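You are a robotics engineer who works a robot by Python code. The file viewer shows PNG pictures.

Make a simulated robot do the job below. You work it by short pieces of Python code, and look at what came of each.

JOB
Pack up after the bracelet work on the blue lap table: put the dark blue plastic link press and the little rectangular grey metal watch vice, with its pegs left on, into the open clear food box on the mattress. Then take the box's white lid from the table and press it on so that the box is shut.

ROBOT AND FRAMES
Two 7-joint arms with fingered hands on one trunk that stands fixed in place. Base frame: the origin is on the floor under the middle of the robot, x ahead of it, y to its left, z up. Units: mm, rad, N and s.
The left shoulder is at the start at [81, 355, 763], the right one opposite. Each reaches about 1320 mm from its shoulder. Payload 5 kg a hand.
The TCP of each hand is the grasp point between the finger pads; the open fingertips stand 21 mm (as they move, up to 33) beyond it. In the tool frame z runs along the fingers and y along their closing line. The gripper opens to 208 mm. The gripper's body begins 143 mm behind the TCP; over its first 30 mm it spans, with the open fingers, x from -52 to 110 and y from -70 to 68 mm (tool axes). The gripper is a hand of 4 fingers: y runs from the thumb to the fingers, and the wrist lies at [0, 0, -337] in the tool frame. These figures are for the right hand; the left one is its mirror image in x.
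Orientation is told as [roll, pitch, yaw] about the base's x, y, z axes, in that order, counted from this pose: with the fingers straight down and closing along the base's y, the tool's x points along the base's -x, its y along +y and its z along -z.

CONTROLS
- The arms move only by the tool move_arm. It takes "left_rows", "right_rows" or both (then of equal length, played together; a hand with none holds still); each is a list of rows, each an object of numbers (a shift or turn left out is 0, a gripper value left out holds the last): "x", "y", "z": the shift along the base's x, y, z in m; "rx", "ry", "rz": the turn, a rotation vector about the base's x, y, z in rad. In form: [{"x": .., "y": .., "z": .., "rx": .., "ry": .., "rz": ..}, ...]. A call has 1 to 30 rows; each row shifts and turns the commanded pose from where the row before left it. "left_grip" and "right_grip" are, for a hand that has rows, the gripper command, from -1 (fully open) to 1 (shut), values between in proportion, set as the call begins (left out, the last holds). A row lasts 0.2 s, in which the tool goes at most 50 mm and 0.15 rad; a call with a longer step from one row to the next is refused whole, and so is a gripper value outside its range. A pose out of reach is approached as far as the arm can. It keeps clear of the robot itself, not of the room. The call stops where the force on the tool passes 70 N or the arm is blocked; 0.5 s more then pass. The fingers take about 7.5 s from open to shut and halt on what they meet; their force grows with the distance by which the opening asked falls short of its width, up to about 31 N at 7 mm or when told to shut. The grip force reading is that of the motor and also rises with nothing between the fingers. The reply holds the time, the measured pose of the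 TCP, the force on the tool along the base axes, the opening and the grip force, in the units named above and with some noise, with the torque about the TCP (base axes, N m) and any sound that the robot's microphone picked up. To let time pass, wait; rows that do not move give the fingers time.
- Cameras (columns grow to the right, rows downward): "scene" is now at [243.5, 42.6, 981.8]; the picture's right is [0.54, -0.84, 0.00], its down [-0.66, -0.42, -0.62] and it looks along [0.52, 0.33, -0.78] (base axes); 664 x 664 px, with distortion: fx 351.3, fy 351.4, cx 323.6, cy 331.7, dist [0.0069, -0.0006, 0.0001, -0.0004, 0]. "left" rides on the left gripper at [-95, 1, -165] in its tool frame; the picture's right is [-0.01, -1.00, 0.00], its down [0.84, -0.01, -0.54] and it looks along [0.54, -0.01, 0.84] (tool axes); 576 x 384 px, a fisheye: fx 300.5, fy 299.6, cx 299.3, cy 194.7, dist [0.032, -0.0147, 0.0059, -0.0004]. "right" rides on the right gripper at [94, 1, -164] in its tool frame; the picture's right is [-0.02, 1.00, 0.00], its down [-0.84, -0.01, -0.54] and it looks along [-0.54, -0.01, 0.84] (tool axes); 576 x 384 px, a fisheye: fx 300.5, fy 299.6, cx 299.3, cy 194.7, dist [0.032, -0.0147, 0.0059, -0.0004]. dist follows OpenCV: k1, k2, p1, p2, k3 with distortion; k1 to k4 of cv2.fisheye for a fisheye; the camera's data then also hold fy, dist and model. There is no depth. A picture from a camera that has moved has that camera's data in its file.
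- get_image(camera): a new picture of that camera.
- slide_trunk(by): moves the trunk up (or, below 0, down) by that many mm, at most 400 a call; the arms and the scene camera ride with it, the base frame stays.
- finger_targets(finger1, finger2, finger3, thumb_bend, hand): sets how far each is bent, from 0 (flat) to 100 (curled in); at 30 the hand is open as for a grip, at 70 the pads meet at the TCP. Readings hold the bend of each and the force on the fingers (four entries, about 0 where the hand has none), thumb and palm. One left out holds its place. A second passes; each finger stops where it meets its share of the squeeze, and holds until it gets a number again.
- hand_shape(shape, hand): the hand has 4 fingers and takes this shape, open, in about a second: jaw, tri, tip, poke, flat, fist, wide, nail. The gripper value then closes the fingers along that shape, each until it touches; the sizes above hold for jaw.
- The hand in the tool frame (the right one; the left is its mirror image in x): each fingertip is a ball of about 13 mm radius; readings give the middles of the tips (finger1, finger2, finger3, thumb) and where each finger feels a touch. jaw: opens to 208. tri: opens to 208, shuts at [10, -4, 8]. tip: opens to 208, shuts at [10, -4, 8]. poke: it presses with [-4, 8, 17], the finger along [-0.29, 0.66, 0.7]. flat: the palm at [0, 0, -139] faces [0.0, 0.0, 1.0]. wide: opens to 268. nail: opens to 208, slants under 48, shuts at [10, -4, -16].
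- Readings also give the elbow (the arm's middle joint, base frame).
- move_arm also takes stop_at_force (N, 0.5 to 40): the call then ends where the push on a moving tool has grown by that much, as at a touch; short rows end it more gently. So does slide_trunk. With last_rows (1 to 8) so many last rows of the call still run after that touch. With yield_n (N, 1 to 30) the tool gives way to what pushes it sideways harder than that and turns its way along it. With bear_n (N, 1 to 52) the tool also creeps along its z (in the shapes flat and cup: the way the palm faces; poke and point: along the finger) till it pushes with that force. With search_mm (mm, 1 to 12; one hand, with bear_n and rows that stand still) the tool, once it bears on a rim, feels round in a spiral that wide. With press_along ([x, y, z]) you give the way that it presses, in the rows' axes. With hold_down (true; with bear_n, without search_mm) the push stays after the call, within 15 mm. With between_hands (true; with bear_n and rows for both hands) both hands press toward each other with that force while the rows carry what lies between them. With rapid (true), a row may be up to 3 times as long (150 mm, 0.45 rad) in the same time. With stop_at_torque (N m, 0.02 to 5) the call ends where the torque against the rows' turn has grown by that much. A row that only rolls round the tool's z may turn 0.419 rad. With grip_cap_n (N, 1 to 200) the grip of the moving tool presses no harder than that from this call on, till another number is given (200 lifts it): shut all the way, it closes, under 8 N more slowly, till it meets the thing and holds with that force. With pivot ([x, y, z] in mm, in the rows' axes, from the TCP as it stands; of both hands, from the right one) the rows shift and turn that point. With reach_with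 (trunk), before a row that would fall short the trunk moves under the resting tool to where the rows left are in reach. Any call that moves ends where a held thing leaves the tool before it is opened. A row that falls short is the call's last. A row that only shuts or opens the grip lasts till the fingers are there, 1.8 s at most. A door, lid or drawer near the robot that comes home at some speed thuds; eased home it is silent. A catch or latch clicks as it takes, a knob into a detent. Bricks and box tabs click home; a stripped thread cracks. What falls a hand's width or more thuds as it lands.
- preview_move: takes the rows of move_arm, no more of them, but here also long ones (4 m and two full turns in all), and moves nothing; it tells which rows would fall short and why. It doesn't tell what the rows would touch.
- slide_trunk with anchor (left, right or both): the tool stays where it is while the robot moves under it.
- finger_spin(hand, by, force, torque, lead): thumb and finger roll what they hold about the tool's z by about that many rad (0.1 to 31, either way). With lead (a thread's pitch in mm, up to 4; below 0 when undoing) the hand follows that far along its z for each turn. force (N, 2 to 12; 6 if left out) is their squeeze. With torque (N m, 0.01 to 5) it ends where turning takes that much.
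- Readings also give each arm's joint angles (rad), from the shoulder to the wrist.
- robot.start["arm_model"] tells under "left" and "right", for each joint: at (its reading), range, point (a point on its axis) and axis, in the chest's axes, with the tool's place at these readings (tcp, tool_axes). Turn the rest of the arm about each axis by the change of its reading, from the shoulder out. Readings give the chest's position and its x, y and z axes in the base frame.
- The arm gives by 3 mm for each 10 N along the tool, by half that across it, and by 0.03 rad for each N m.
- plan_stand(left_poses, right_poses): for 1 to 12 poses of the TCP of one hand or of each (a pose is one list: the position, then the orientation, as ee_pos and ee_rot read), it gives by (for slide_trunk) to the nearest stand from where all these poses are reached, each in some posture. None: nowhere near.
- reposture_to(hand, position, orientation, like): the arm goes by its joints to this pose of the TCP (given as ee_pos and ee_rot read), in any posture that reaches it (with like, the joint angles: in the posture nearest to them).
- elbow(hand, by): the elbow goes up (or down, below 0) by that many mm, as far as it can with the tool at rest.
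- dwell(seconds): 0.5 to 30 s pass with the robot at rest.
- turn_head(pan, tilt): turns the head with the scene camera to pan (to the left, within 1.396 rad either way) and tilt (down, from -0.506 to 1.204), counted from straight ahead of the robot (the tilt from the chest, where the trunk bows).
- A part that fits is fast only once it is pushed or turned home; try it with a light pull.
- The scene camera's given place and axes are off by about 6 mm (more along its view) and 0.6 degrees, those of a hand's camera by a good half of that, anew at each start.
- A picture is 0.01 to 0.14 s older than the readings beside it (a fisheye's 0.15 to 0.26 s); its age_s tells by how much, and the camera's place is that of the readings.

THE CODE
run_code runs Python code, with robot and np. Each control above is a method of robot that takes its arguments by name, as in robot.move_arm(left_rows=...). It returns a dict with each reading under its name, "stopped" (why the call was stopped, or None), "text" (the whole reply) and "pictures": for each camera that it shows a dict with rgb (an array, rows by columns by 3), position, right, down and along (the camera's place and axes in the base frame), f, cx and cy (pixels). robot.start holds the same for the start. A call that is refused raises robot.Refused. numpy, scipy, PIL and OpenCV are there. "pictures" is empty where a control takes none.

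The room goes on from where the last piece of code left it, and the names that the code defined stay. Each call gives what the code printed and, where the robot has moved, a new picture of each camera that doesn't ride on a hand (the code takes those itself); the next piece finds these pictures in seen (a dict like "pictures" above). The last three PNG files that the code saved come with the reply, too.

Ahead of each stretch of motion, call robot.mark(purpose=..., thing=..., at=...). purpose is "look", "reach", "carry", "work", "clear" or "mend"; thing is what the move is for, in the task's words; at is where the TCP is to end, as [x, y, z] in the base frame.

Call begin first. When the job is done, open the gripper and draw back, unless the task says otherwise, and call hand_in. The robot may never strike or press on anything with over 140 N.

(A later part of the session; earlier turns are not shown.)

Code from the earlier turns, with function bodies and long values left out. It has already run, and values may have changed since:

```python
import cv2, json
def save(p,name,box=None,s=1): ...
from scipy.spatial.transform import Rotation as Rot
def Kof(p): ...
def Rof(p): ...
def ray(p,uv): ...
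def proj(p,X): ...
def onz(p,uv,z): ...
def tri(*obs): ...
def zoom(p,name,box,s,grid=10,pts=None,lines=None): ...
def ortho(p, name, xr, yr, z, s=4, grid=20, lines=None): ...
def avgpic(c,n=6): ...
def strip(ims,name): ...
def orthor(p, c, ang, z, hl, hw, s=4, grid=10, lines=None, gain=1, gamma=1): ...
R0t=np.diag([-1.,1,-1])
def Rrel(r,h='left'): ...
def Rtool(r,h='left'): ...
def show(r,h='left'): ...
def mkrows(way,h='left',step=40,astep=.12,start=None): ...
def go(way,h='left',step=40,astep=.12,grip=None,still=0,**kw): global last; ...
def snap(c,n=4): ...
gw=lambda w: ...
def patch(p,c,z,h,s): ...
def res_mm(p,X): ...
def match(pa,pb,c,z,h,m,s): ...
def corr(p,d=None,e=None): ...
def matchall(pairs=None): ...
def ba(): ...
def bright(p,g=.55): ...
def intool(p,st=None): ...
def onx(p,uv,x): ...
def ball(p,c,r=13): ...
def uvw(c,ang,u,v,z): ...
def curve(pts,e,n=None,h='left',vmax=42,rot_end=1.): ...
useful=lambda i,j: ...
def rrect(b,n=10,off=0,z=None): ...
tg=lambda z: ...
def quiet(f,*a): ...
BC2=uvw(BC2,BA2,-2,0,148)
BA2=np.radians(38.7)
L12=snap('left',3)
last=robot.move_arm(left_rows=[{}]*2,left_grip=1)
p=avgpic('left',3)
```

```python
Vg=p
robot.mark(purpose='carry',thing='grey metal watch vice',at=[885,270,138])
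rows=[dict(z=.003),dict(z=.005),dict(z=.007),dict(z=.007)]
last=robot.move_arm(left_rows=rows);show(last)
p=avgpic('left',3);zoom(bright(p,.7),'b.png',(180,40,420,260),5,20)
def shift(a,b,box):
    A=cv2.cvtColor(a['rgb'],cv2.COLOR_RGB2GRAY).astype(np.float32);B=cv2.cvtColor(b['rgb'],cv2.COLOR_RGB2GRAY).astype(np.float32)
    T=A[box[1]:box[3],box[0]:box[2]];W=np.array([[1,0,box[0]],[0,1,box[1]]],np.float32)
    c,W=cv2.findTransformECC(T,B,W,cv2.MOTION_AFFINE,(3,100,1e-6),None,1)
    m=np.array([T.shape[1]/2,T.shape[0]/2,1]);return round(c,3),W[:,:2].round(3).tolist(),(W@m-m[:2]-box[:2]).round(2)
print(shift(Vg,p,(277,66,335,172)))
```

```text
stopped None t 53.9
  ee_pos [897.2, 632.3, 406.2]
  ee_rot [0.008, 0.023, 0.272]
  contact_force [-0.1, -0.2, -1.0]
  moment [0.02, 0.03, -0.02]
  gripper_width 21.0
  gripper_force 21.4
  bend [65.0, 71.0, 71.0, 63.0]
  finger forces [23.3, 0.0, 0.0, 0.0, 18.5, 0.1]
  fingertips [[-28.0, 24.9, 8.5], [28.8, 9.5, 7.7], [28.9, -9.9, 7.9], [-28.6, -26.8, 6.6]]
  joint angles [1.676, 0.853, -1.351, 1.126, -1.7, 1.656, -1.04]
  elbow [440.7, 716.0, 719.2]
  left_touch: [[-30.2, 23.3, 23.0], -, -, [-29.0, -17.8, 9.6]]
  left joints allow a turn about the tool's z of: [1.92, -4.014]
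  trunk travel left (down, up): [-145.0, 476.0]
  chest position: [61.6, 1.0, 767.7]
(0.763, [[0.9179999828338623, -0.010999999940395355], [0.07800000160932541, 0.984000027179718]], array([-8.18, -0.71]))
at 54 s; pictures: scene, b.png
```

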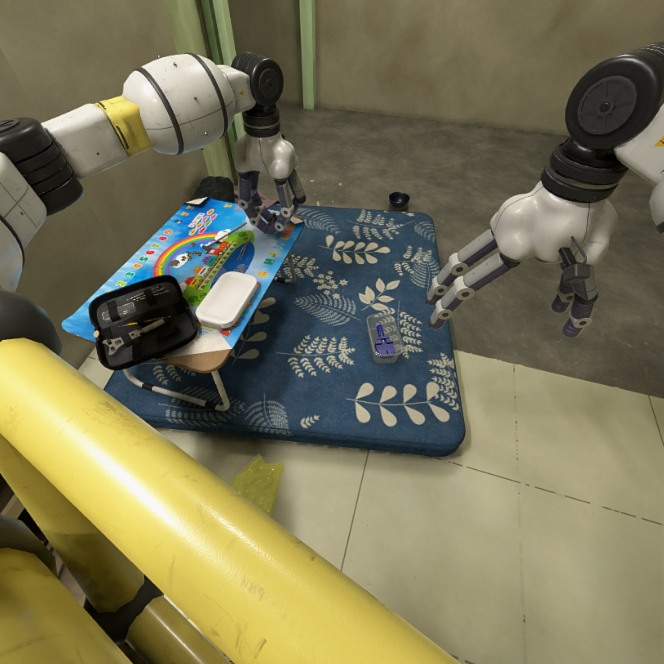

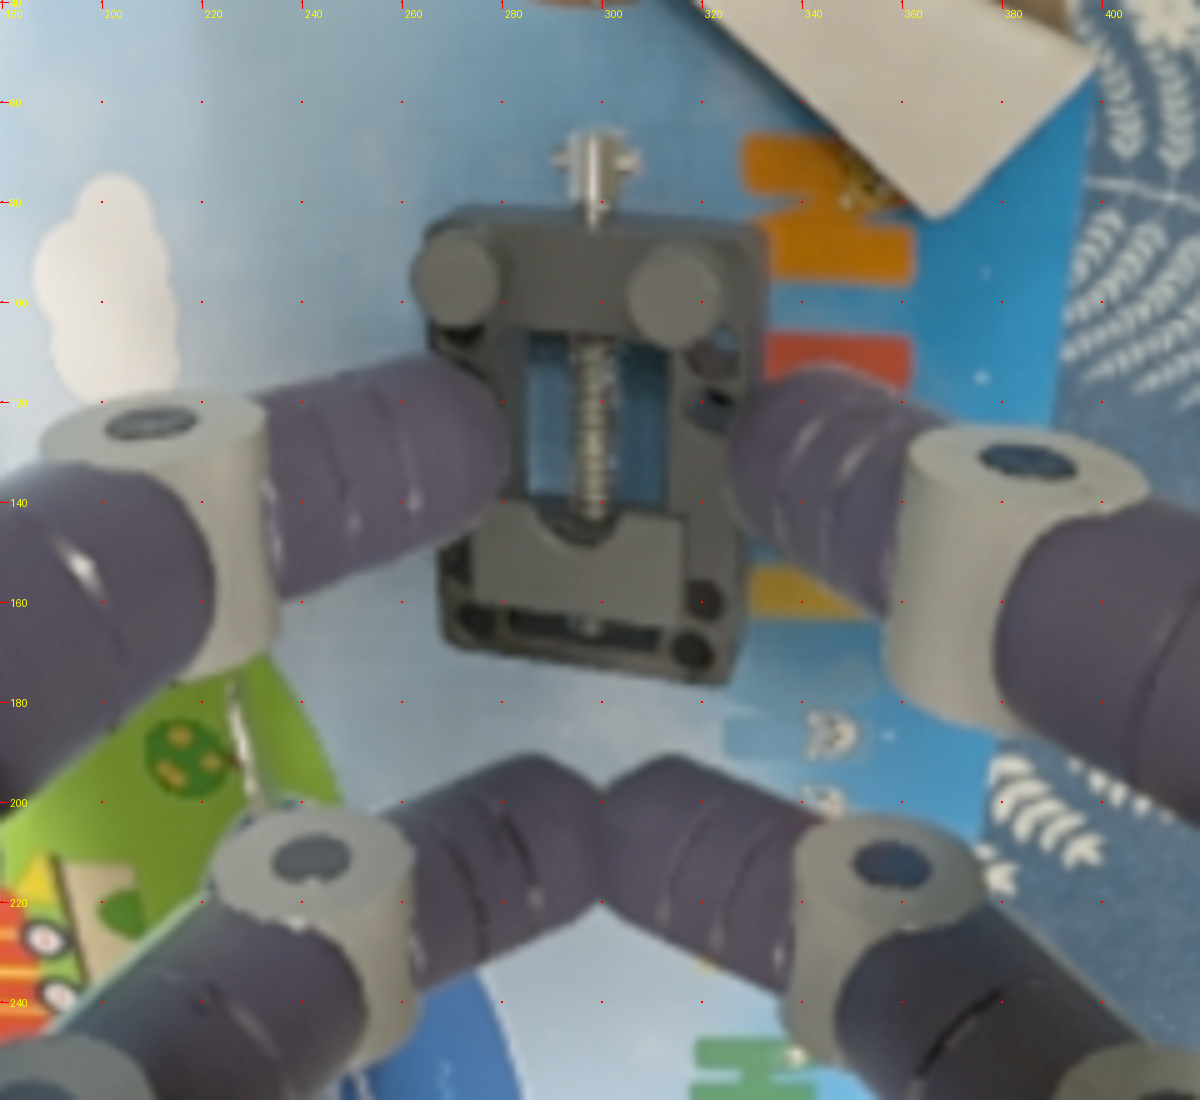

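```python
V1=avgpic('left',4)
last=robot.dwell(seconds=2);show(last)
V2=avgpic('left',4);zoom(bright(V2,.7),'b.png',(180,40,420,260),5,20)
print(shift(V1,V2,(270,66,330,172)),shift(V1,V2,(200,110,285,170)),shift(V1,V2,(320,110,400,180)))
s=avgpic('scene',6);zoom(bright(s,.6),'a.png',(230,180,310,250),12,20)
```

```text
stopped None t 55.9
  ee_pos [897.2, 632.2, 406.0]
  ee_rot [0.008, 0.023, 0.272]
  contact_force [-0.3, -1.3, -0.7]
  moment [0.02, 0.02, 0.02]
  gripper_width 21.0
  gripper_force 21.6
  bend [65.0, 71.0, 71.0, 63.0]
  finger forces [23.3, 0.0, 0.1, 0.1, 18.5, 0.0]
  fingertips [[-28.0, 24.9, 8.5], [28.8, 9.5, 7.7], [28.9, -9.9, 7.9], [-28.6, -26.8, 6.6]]
  joint angles [1.676, 0.853, -1.351, 1.126, -1.7, 1.656, -1.04]
  elbow [441.4, 714.0, 720.0]
  left_mean force: [-0.01, 0.06, -0.7]
  left_touch: [[-29.8, 22.3, 22.9], -, -, [-28.8, -18.2, 10.7]]
  right_mean force: [-0.05, 0.02, 0.09]
  trunk travel left (down, up): [-145.0, 476.0]
  chest position: [61.5, 1.0, 767.7]
(0.996, [[0.9990000128746033, 0.0010000000474974513], [-0.0010000000474974513, 1.0010000467300415]], array([-0.01, -0.05])) (1.0, [[1.0, 0.0], [-0.0, 1.0]], array([-0.01, -0.  ])) (0.999, [[1.0, -0.0010000000474974513], [-0.0010000000474974513, 1.0010000467300415]], array([0.01, 0.01]))
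at 56 s; pictures: scene, b.png, a.png
```

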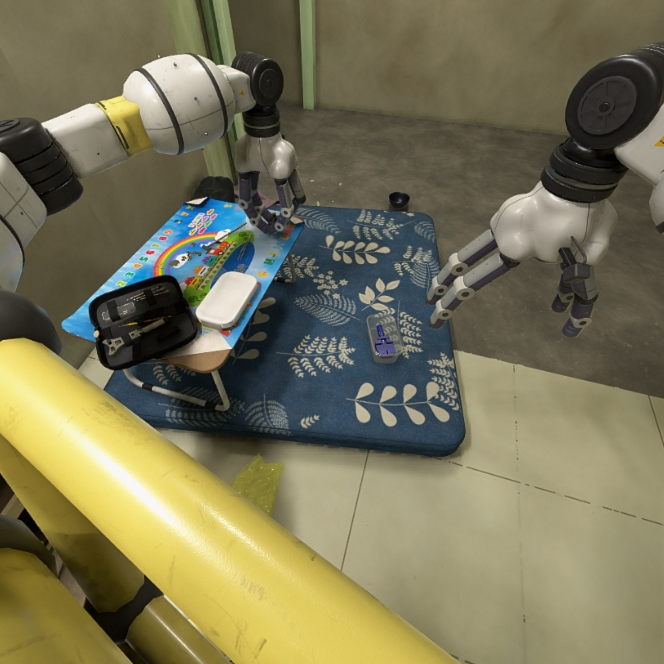

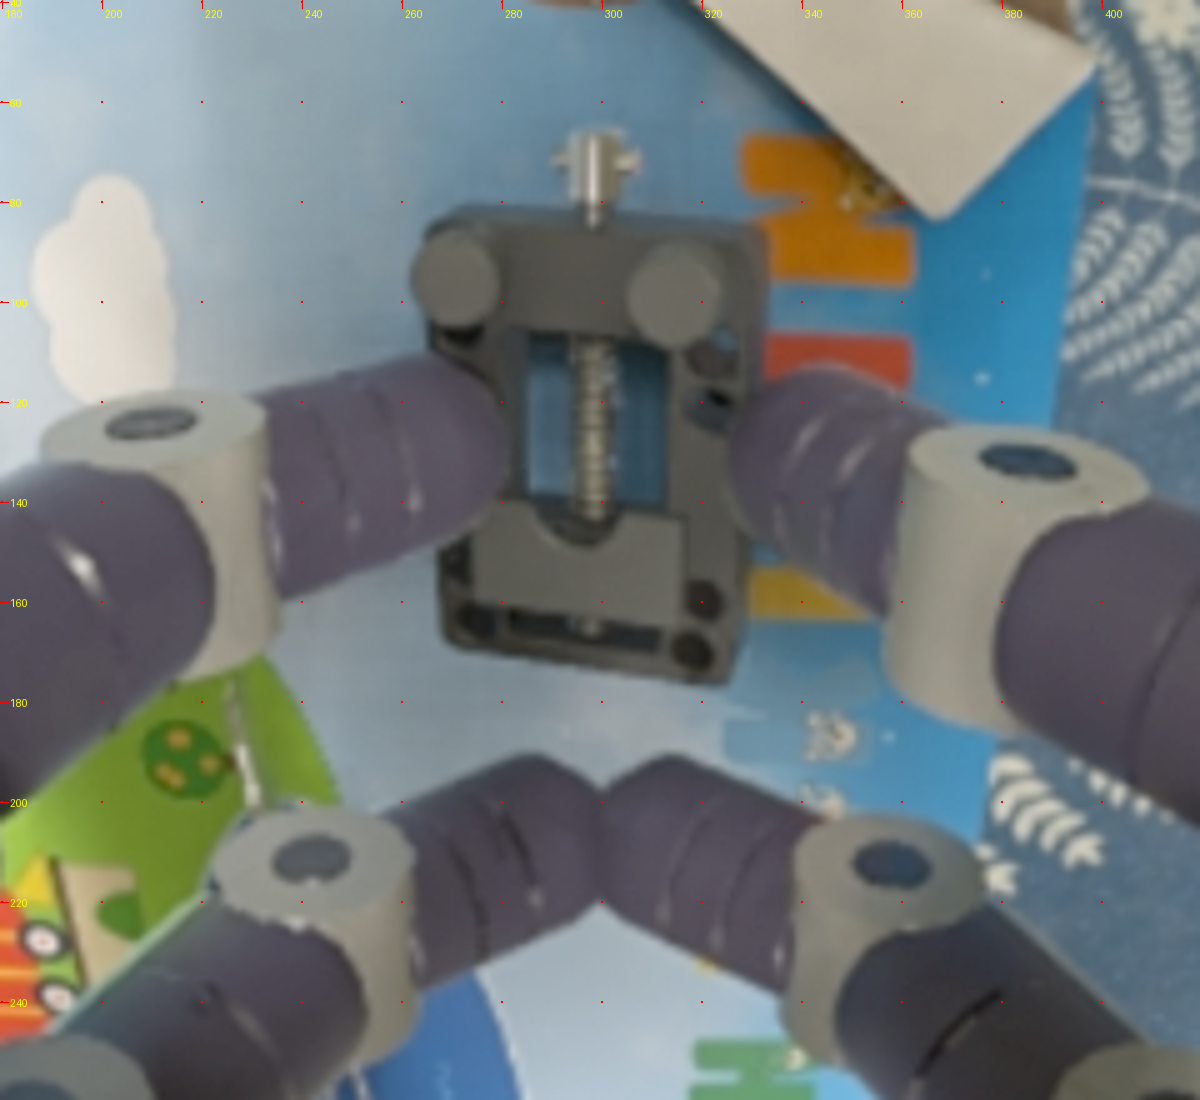

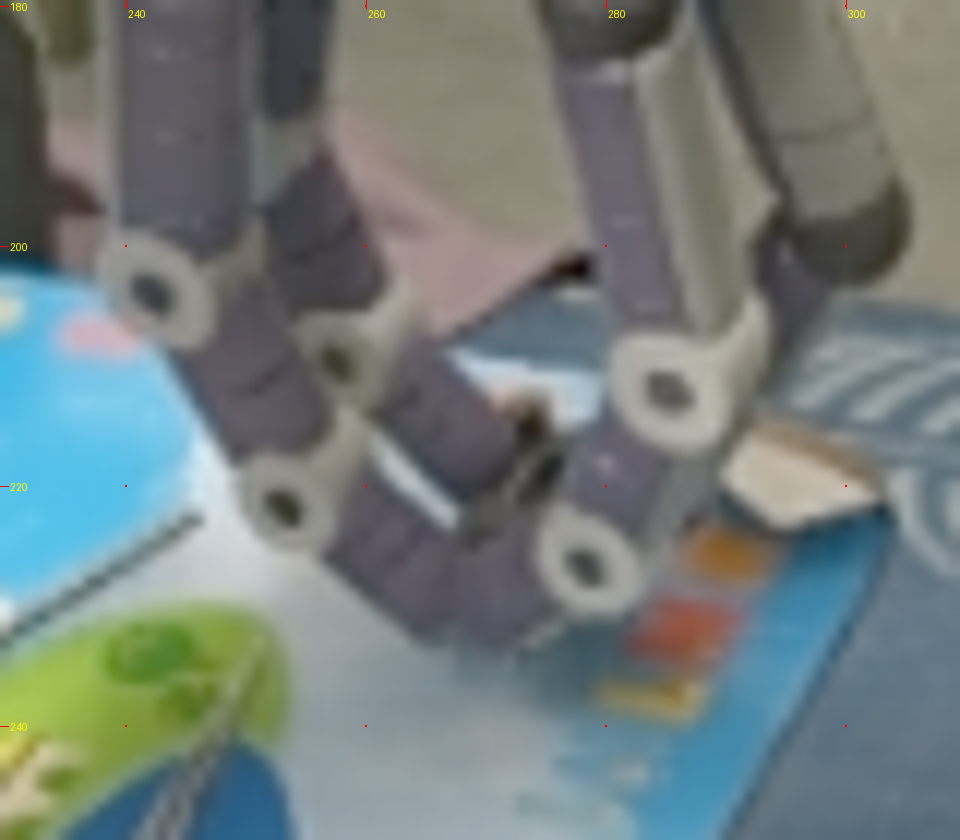

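```python
YV=BA2-np.pi/2
RV=Rot.from_euler('xyz',[0,.02,YV]);vm=np.array([-34.5,.5,24])
tv=lambda z,du=0,dv=0:np.r_[(uvw(BC2,BA2,1+du,.5+dv,0)-RV.as_matrix()@R0t@vm)[:2],z]
robot.mark(purpose='carry',thing='grey metal watch vice',at=tv(145).tolist())
rows=curve([(897,590,425),(893,470,415),(888,340,320),tv(205)],RV,vmax=28,rot_end=.9)
print(len(rows),robot.preview_move(left_rows=rows)['text'])
last=robot.move_arm(left_rows=rows);show(last)
L13=snap('left');save(L13,'a.png',None,2);print(shift(V2,L13,(283,85,322,172)))
```

```text
19 every row is in reach
left fingertips at the last pose, as now bent (base frame): [[922.0, 264.0, 195.0], [873.0, 299.0, 198.0], [858.0, 287.0, 198.0], [881.0, 231.0, 197.0]]
stopped None t 60.2
  ee_pos [882.7, 270.7, 205.1]
  ee_rot [0.0, 0.014, -0.897]
  contact_force [-1.1, -0.1, -1.0]
  moment [0.02, -0.1, 0.04]
  gripper_width 20.6
  gripper_force 22.1
  bend [66.0, 71.0, 71.0, 63.0]
  finger forces [22.4, 0.0, 0.1, 0.0, 18.8, 0.0]
  fingertips [[-29.0, 24.8, 7.6], [28.8, 9.5, 7.7], [28.9, -9.9, 7.9], [-28.5, -29.4, 7.8]]
  joint angles [1.501, 0.489, -1.487, 1.244, -1.817, 1.435, -1.705]
  elbow [525.0, 561.8, 621.4]
  left_touch: [[-31.1, 21.5, 23.3], -, -, [-29.0, -19.8, 10.0]]
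  left joints allow a turn about the tool's z of: [1.222, -5.061]
  trunk travel left (down, up): [-145.0, 476.0]
  chest position: [61.5, -0.4, 767.4]
Traceback (most recent call last):
  File "code45", line 9, in <module>
    L13=snap('left');save(L13,'a.png',None,2);print(shift(V2,L13,(283,85,322,172)))
                                                    ~~~~~^^^^^^^^^^^^^^^^^^^^^^^^^
  File "code43", line 10, in shift
    c,W=cv2.findTransformECC(T,B,W,cv2.MOTION_AFFINE,(3,100,1e-6),None,1)
        ~~~~~~~~~~~~~~~~~~~~^^^^^^^^^^^^^^^^^^^^^^^^^^^^^^^^^^^^^^^^^^^^^
cv2.error: OpenCV(4.12.0) /io/opencv/modules/video/src/ecc.cpp:589: error: (-7:Iterations do not converge) The algorithm stopped before its convergence. The correlation is going to be minimized. Images may be uncorrelated or non-overlapped in function 'findTransformECC'
at 60 s; pictures: scene, a.png
```

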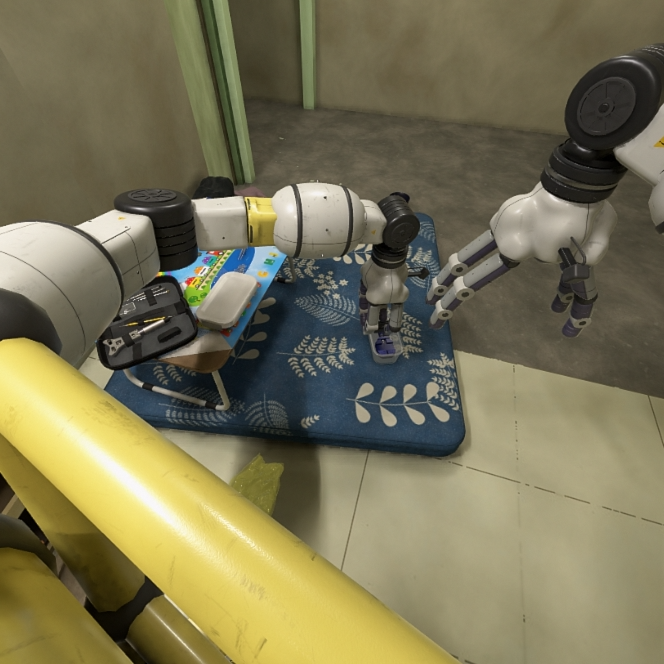

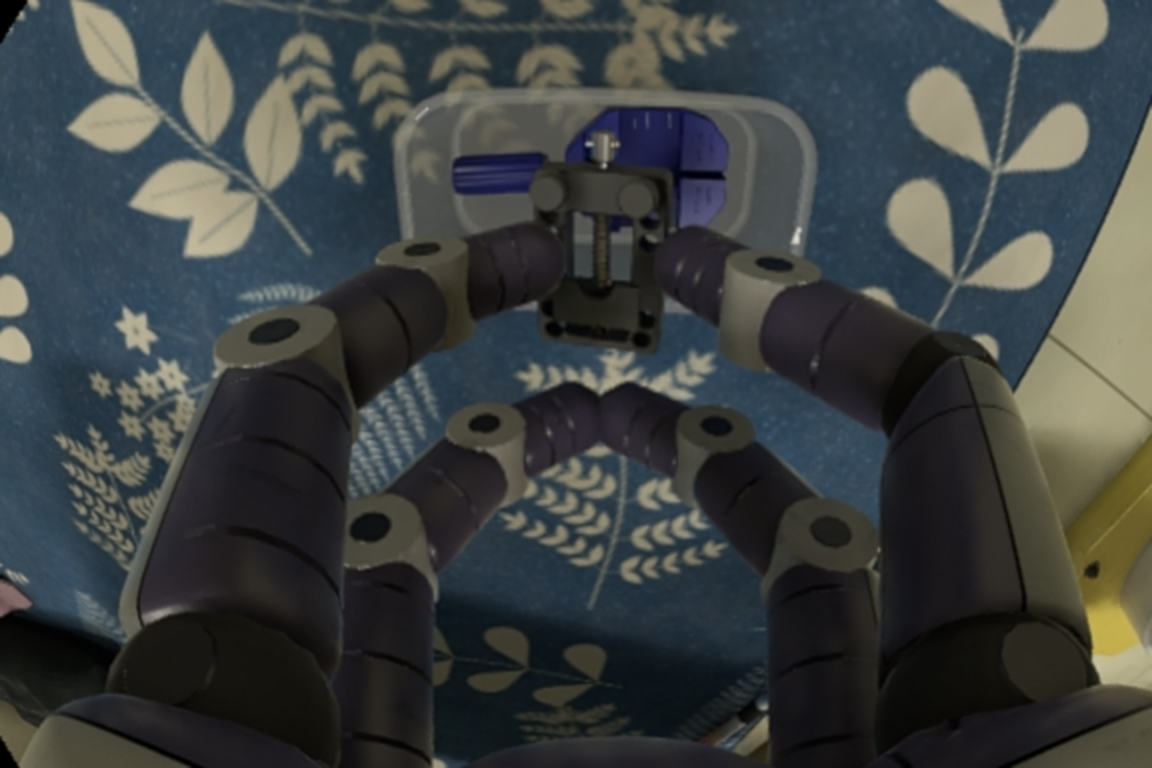

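```python
matchall(useful);quiet(ba)
cL13=corr(L13)
zt=205.1
strip([orthor(cL13,BC2,YV,z,55,60,4,gamma=.6) for z in (148,zt-22,zt-16.5)],'a.png')
print('screw end',onz(cL13,(301,65.5),zt-22),'rear',onz(cL13,[(274,170),(324,175.5)],np.array([zt-22,zt-11])))
def inbox(X,c=None,a=None):
    c=BC2 if c is None else c;a=BA2 if a is None else a
    X=np.atleast_2d(X);return np.c_[(X[:,:2]-c[:2])@np.array([[np.cos(a),-np.sin(a)],[np.sin(a),np.cos(a)]]),X[:,2]].round(1)
print(inbox(onz(cL13,(301,65.5),zt-23)),inbox(onz(cL13,[(274,170),(324,175.5)],np.array([zt-22,zt-11]))))
print(intool(cL13)['position'],intool(corr(L12))['position'])
zoom(bright(L13,.6),'b.png',(190,35,420,230),5,20)
```

```text
left [-1.1914e+00  2.6940e-01 -2.9449e+00  5.2000e-03 -1.6000e-03 -3.1000e-03]
planes [np.float64(359.5359690795277), np.float64(88.71879538417728)] [0.62451182 0.66120711]
19 left [-4.5500e-01  9.7000e-03  1.2498e+00 -1.8000e-03  2.0000e-04 -7.0000e-04]
20 left [-1.7128e+00 -5.6250e-01  1.2350e-01  1.0000e-03 -1.2000e-03 -4.0000e-04]

screw end [925.22848672 219.8292278  183.1       ] rear [[893.09149131 289.38498473 183.1       ]
 [867.07390203 265.85593779 194.1       ]]
[[  0.2 -30.7 182.1]] [[ 18.6  43.5 183.1]
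 [-16.4  41.4 194.1]]
[ -94.60516377    3.70555756 -167.93356291] [ -96.25823233    3.93546379 -167.40389209]
at 60 s; pictures: a.png, b.png
```

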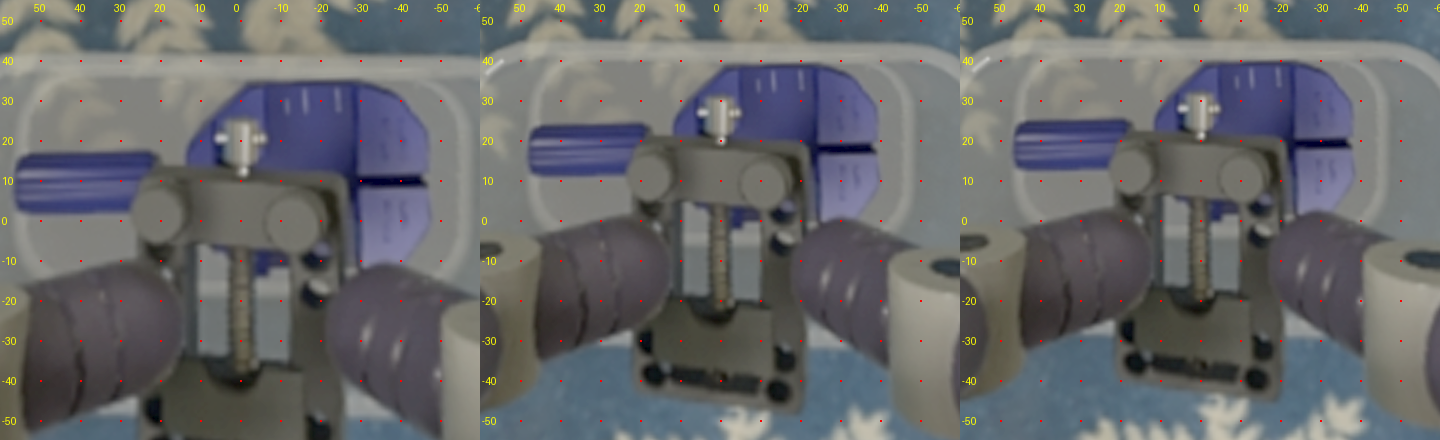

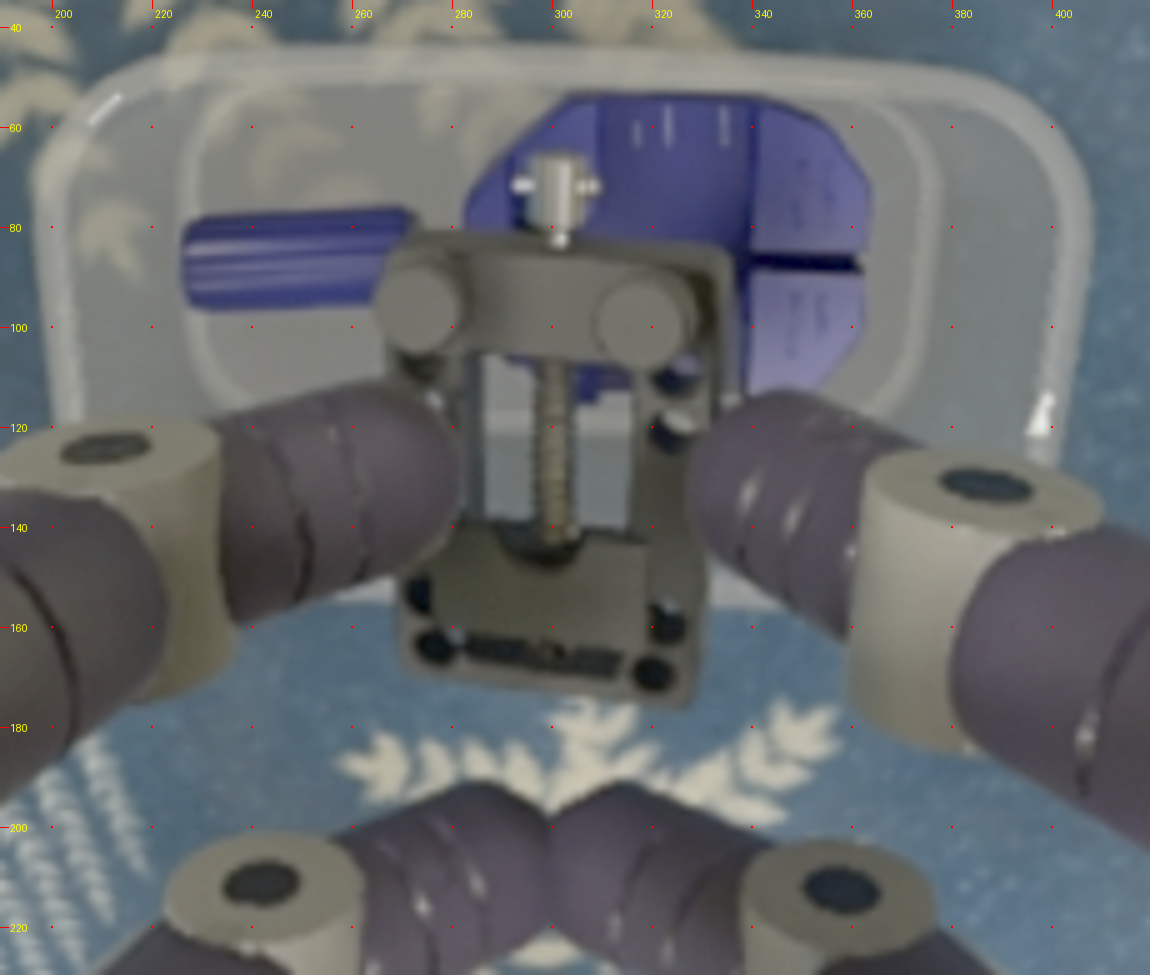

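```python
p0=np.array(last['left_ee_pos'])
t=lambda z:uvw(p0,YV,2.5,1.5,z)
go([(t(188),(0,.02,YV+.005)),(t(163),None)],step=7)
L14=snap('left');zoom(bright(L14,.6),'b.png',(170,25,440,250),4,20)
cL14=corr(L14);zt=last['left_ee_pos'][2]
strip([orthor(cL14,BC2,YV,z,70,85,4,gamma=.6) for z in (148,zt-20)],'a.png')
q=avgpic('right',3);s=avgpic('scene',3);zoom(bright(s,.7),'c.png',(345,285,435,375),10,20)
```

```text
stopped None t 62.0
  ee_pos [887.3, 270.3, 164.6]
  ee_rot [0.0, 0.019, -0.899]
  contact_force [0.3, 0.1, 2.3]
  moment [-0.07, -0.07, -0.09]
  gripper_width 21.1
  gripper_force 22.1
  bend [66.0, 71.0, 71.0, 63.0]
  finger forces [23.4, 0.1, 0.0, 0.0, 20.0, 0.0]
  fingertips [[-29.0, 24.8, 7.6], [28.8, 9.5, 7.7], [28.9, -9.9, 7.9], [-28.5, -29.4, 7.8]]
  joint angles [1.466, 0.457, -1.501, 1.18, -1.834, 1.391, -1.731]
  elbow [525.6, 546.6, 601.5]
  left_touch: [[-27.2, 21.7, 22.5], -, -, [-29.3, -20.0, 10.1]]
  left joints allow a turn about the tool's z of: [1.222, -4.887]
  trunk travel left (down, up): [-145.0, 476.0]
  chest position: [61.4, -0.4, 767.5]
at 62 s; pictures: scene, b.png, a.png, c.png
```

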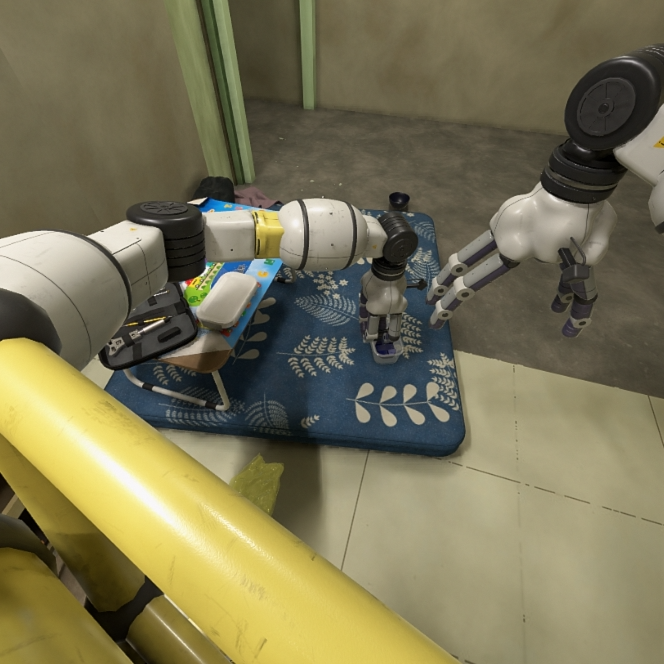

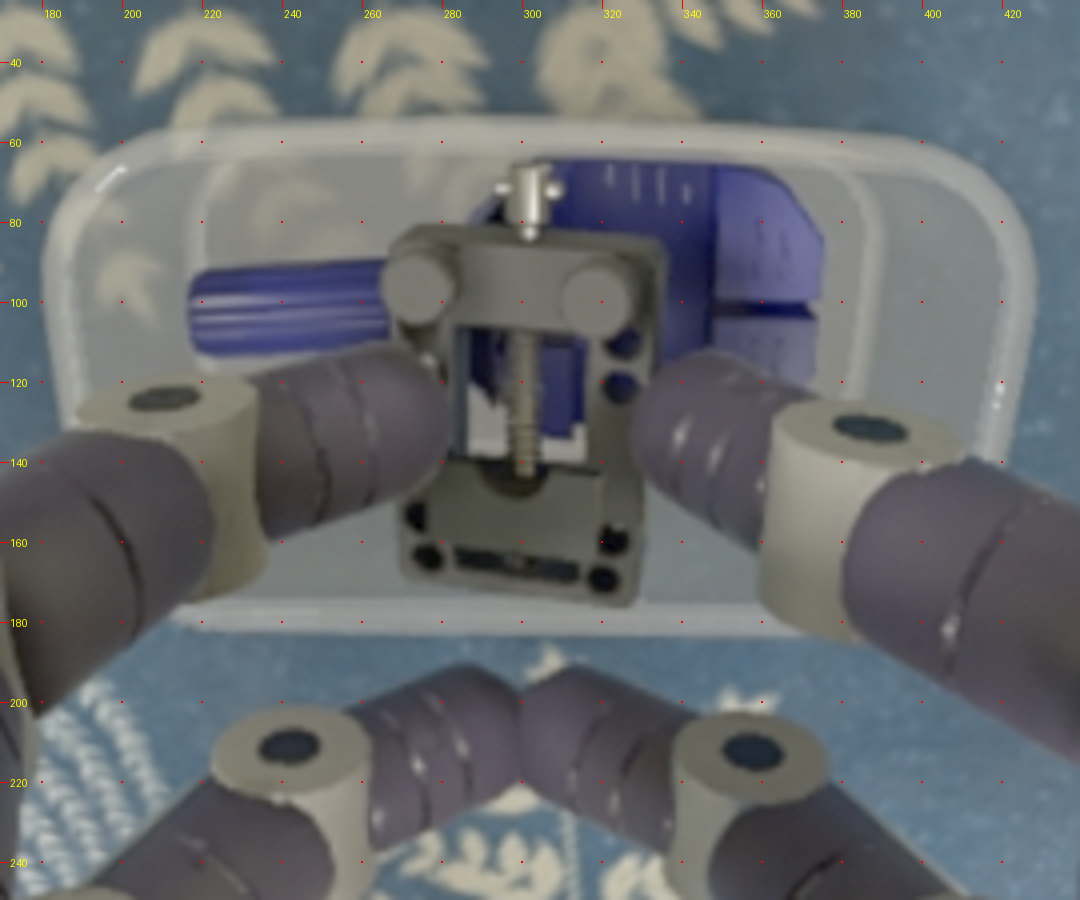

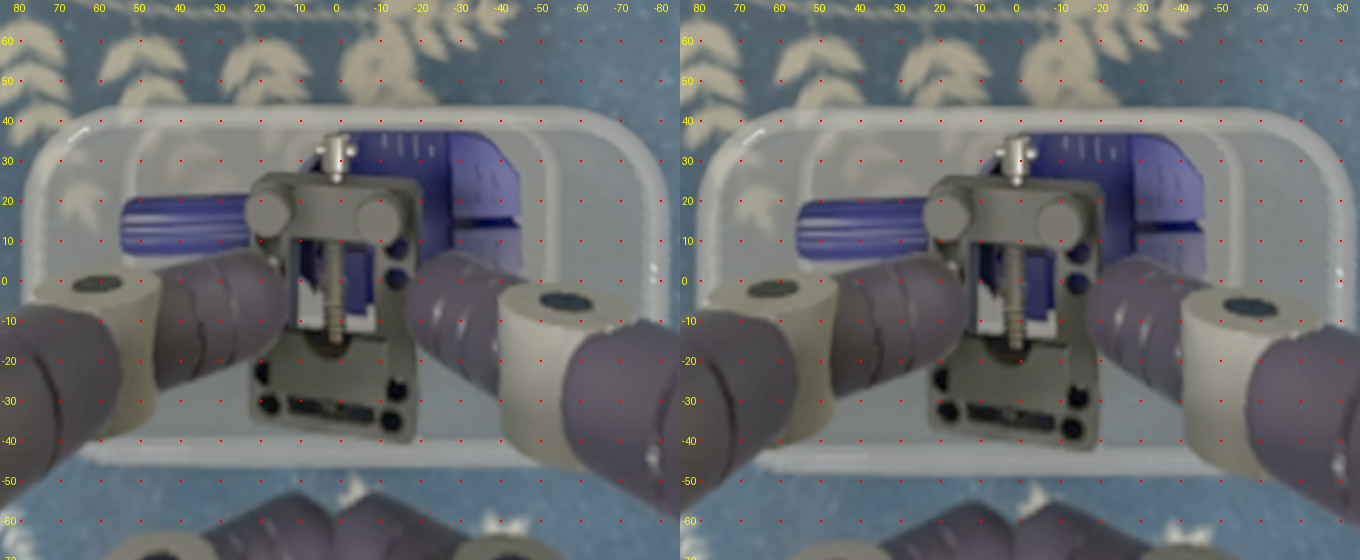

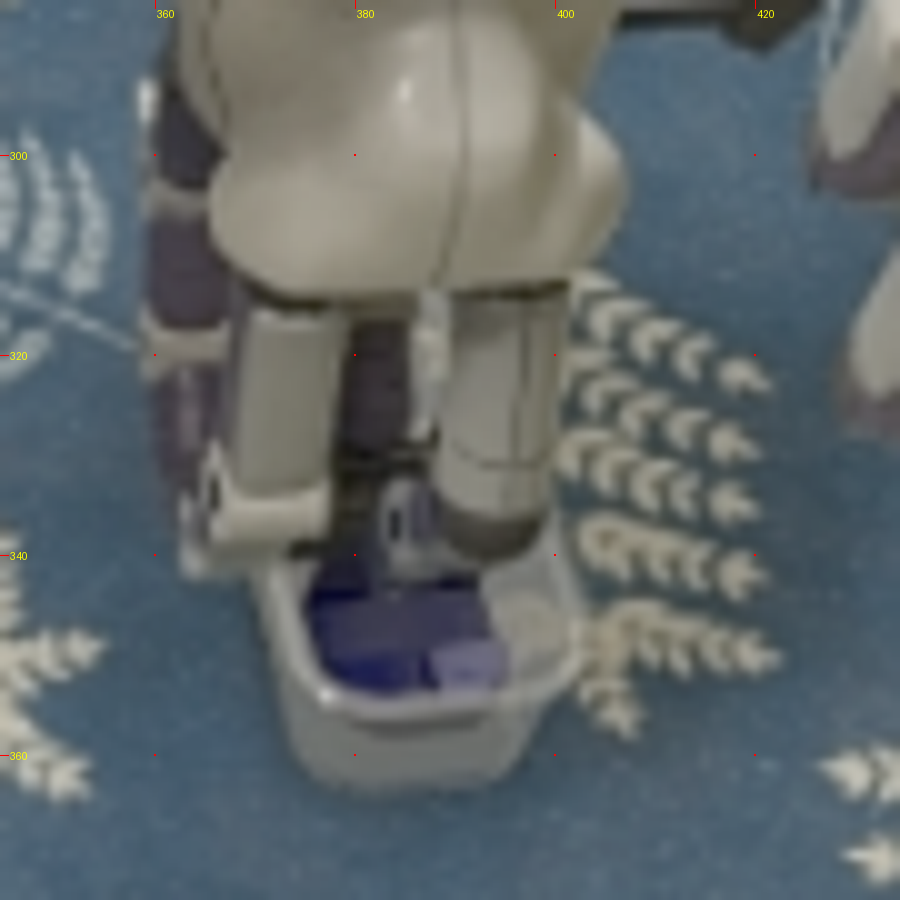

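```python
pin=np.array([-29,-2.3,23.])
Rc=Rrel(last);c0=np.array(last['left_ee_pos'])+Rtool(last)@pin;print(inbox(c0))
BC3=uvw(BC2,BA2,-.5,1,149.5)
def pose(c,yaw,pitch):
    R=Rot.from_euler('xyz',[0,pitch,yaw]);return (np.array(c)-R.as_matrix()@R0t@pin,R)
way=[pose(c0+[0,0,8],-.899,.019),pose(c0+[0,0,21],-.899,.04)]
for f in np.linspace(0,1,14)[1:]:
    c=(1-f)*c0+f*uvw(BC3,BA2,-18,0,0);c[2]=164-max(0,f-.7)/.3*7
    way.append(pose(c,-.899+f*(BA2+.899),.04+.21*f))
way.append(pose(uvw(BC3,BA2,-18,0,152),BA2,.25))
robot.mark(purpose='mend',thing='grey metal watch vice',at=way[-1][0].tolist())
rows=mkrows(way,step=15,astep=.14);print(len(rows),robot.preview_move(left_rows=rows)['text'])
last=robot.move_arm(left_rows=rows);show(last)
L15=snap('left');zoom(bright(L15,.6),'b.png',(170,0,440,280),4,20)
cL15=corr(L15)
strip([orthor(cL15,BC3,BA2,z,100,60,4,gamma=.6) for z in (148,157,107)],'a.png')
```

```text
[[ -0.2   3.7 141.1]]
16 every row is in reach
left fingertips at the last pose, as now bent (base frame): [[876.0, 255.0, 165.0], [842.0, 209.0, 180.0], [854.0, 194.0, 180.0], [910.0, 214.0, 165.0]]
stopped None t 65.7
  ee_pos [870.7, 220.5, 178.4]
  ee_rot [-0.003, 0.253, 0.679]
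  contact_force [-0.6, 0.4, -0.3]
  moment [0.0, -0.03, 0.0]
  gripper_width 20.9
  gripper_force 22.1
  bend [66.0, 71.0, 71.0, 63.0]
  finger forces [21.9, 0.1, 0.1, 0.1, 19.0, 0.0]
  fingertips [[-29.0, 24.8, 7.6], [28.8, 9.5, 7.7], [28.9, -9.9, 7.9], [-28.5, -29.4, 7.8]]
  joint angles [1.417, 0.374, -1.337, 0.995, -1.682, 1.511, -0.314]
  elbow [533.6, 508.8, 579.9]
  left_touch: [[-28.7, 21.1, 22.3], -, -, [-29.8, -20.1, 10.4]]
  left joints allow a turn about the tool's z of: [2.618, -3.316]
  trunk travel left (down, up): [-145.0, 476.0]
  chest position: [61.5, -0.4, 767.4]
at 66 s; pictures: scene, b.png, a.png
```

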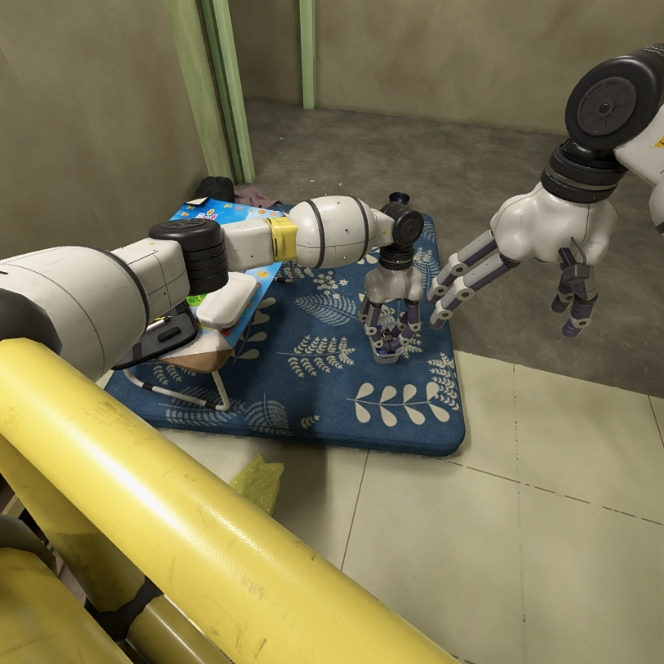

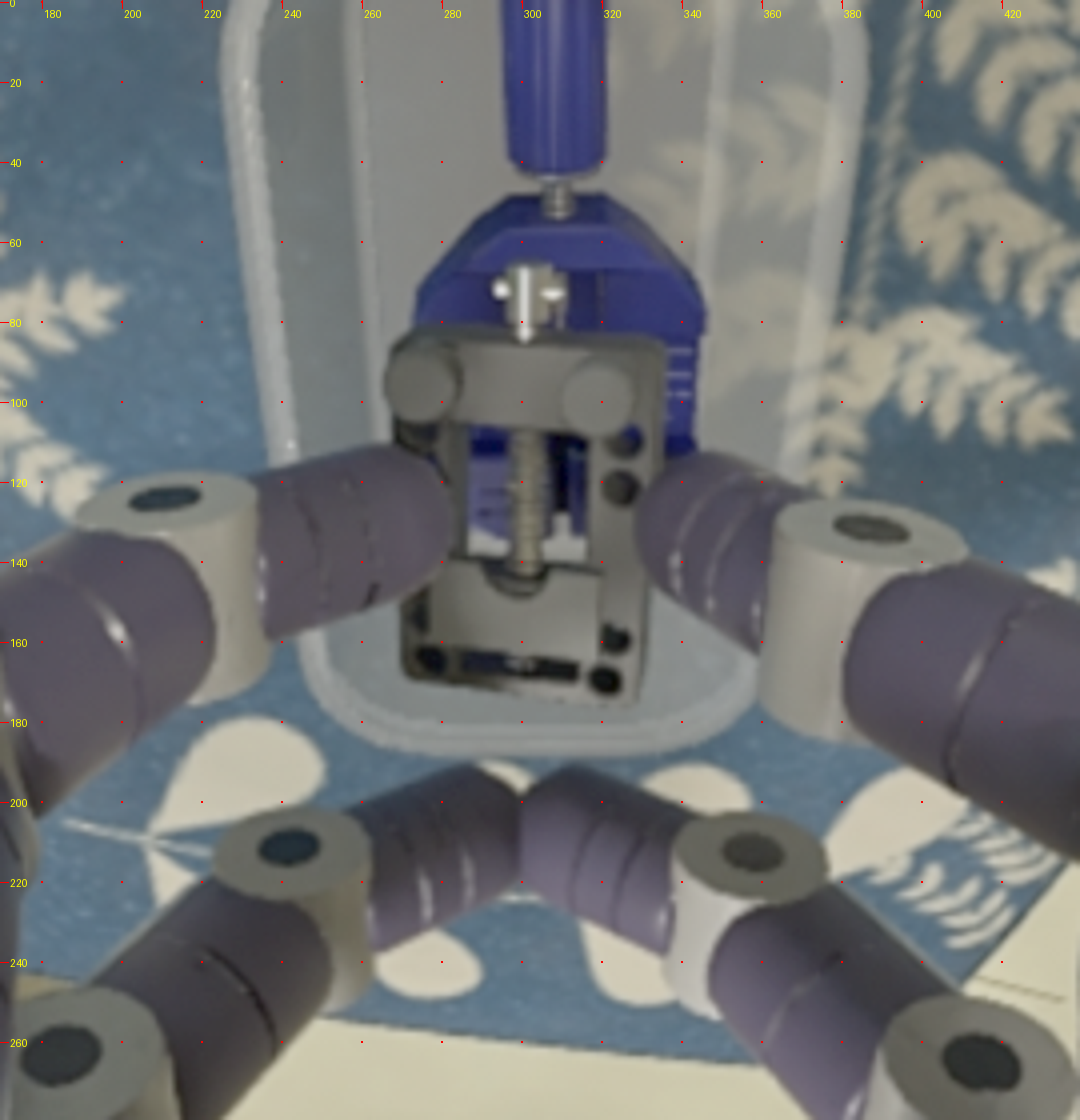

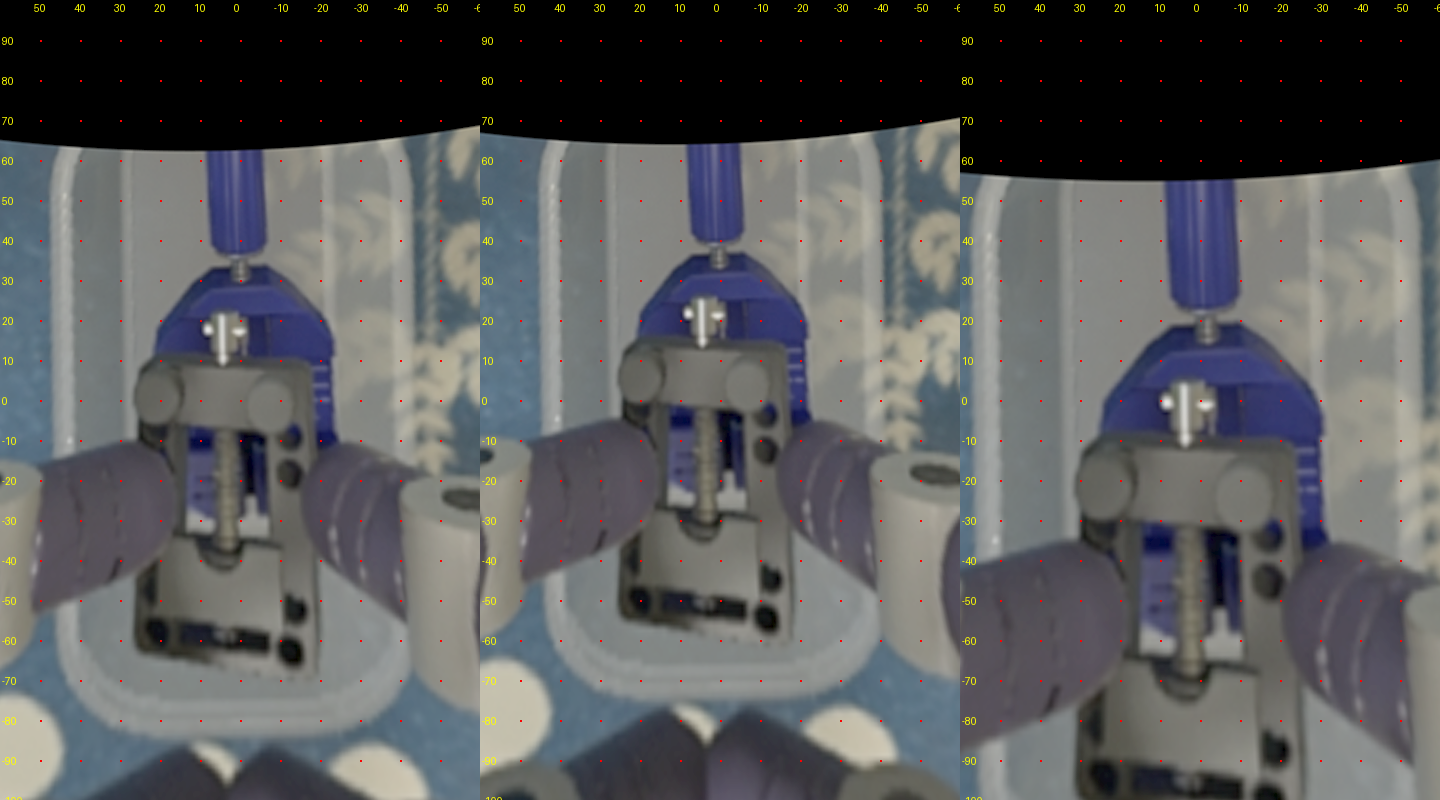

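```python
p0=np.array(last['left_ee_pos']);t=uvw(p0,BA2,-2,-4.5,p0[2]-1)
robot.mark(purpose='carry',thing='grey metal watch vice',at=t.tolist())
last=robot.move_arm(left_rows=mkrows([(t,None)],step=3))
robot.mark(purpose='clear',thing='grey metal watch vice',at=t.tolist())
last=robot.move_arm(left_rows=[{}],left_grip=gw(44));show(last)
L16=snap('left');zoom(bright(L16,.6),'b.png',(170,0,440,280),4,20)
cL16=corr(L16)
strip([orthor(cL16,BC3,BA2,z,100,60,4,gamma=.6) for z in (148,119)],'a.png')
```

```text
stopped None t 67.8
  ee_pos [872.5, 215.3, 179.5]
  ee_rot [-0.004, 0.248, 0.677]
  contact_force [0.7, 0.7, 3.8]
  moment [0.11, -0.07, 0.03]
  gripper_width 50.0
  gripper_force 0.0
  bend [63.0, 62.0, 62.0, 59.0]
  finger forces [2.9, 0.1, 0.1, 0.0, 0.8, 0.0]
  fingertips [[-28.8, 31.7, 7.1], [29.7, 35.5, 8.8], [28.7, -34.3, 8.2], [-29.1, -40.0, 8.0]]
  joint angles [1.419, 0.365, -1.339, 0.99, -1.686, 1.508, -0.311]
  elbow [535.4, 504.2, 582.9]
  left_mean force: [-0.74, 0.45, 1.42]
  left_touch: [[-36.9, 31.7, 20.6], -, -, [-36.7, -45.3, 21.5]]
  right_mean force: [0.06, -0.06, 0.0]
  left joints allow a turn about the tool's z of: [2.618, -3.316]
  trunk travel left (down, up): [-145.0, 476.0]
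  chest position: [61.4, -0.5, 767.4]
at 68 s; pictures: scene, b.png, a.png
```

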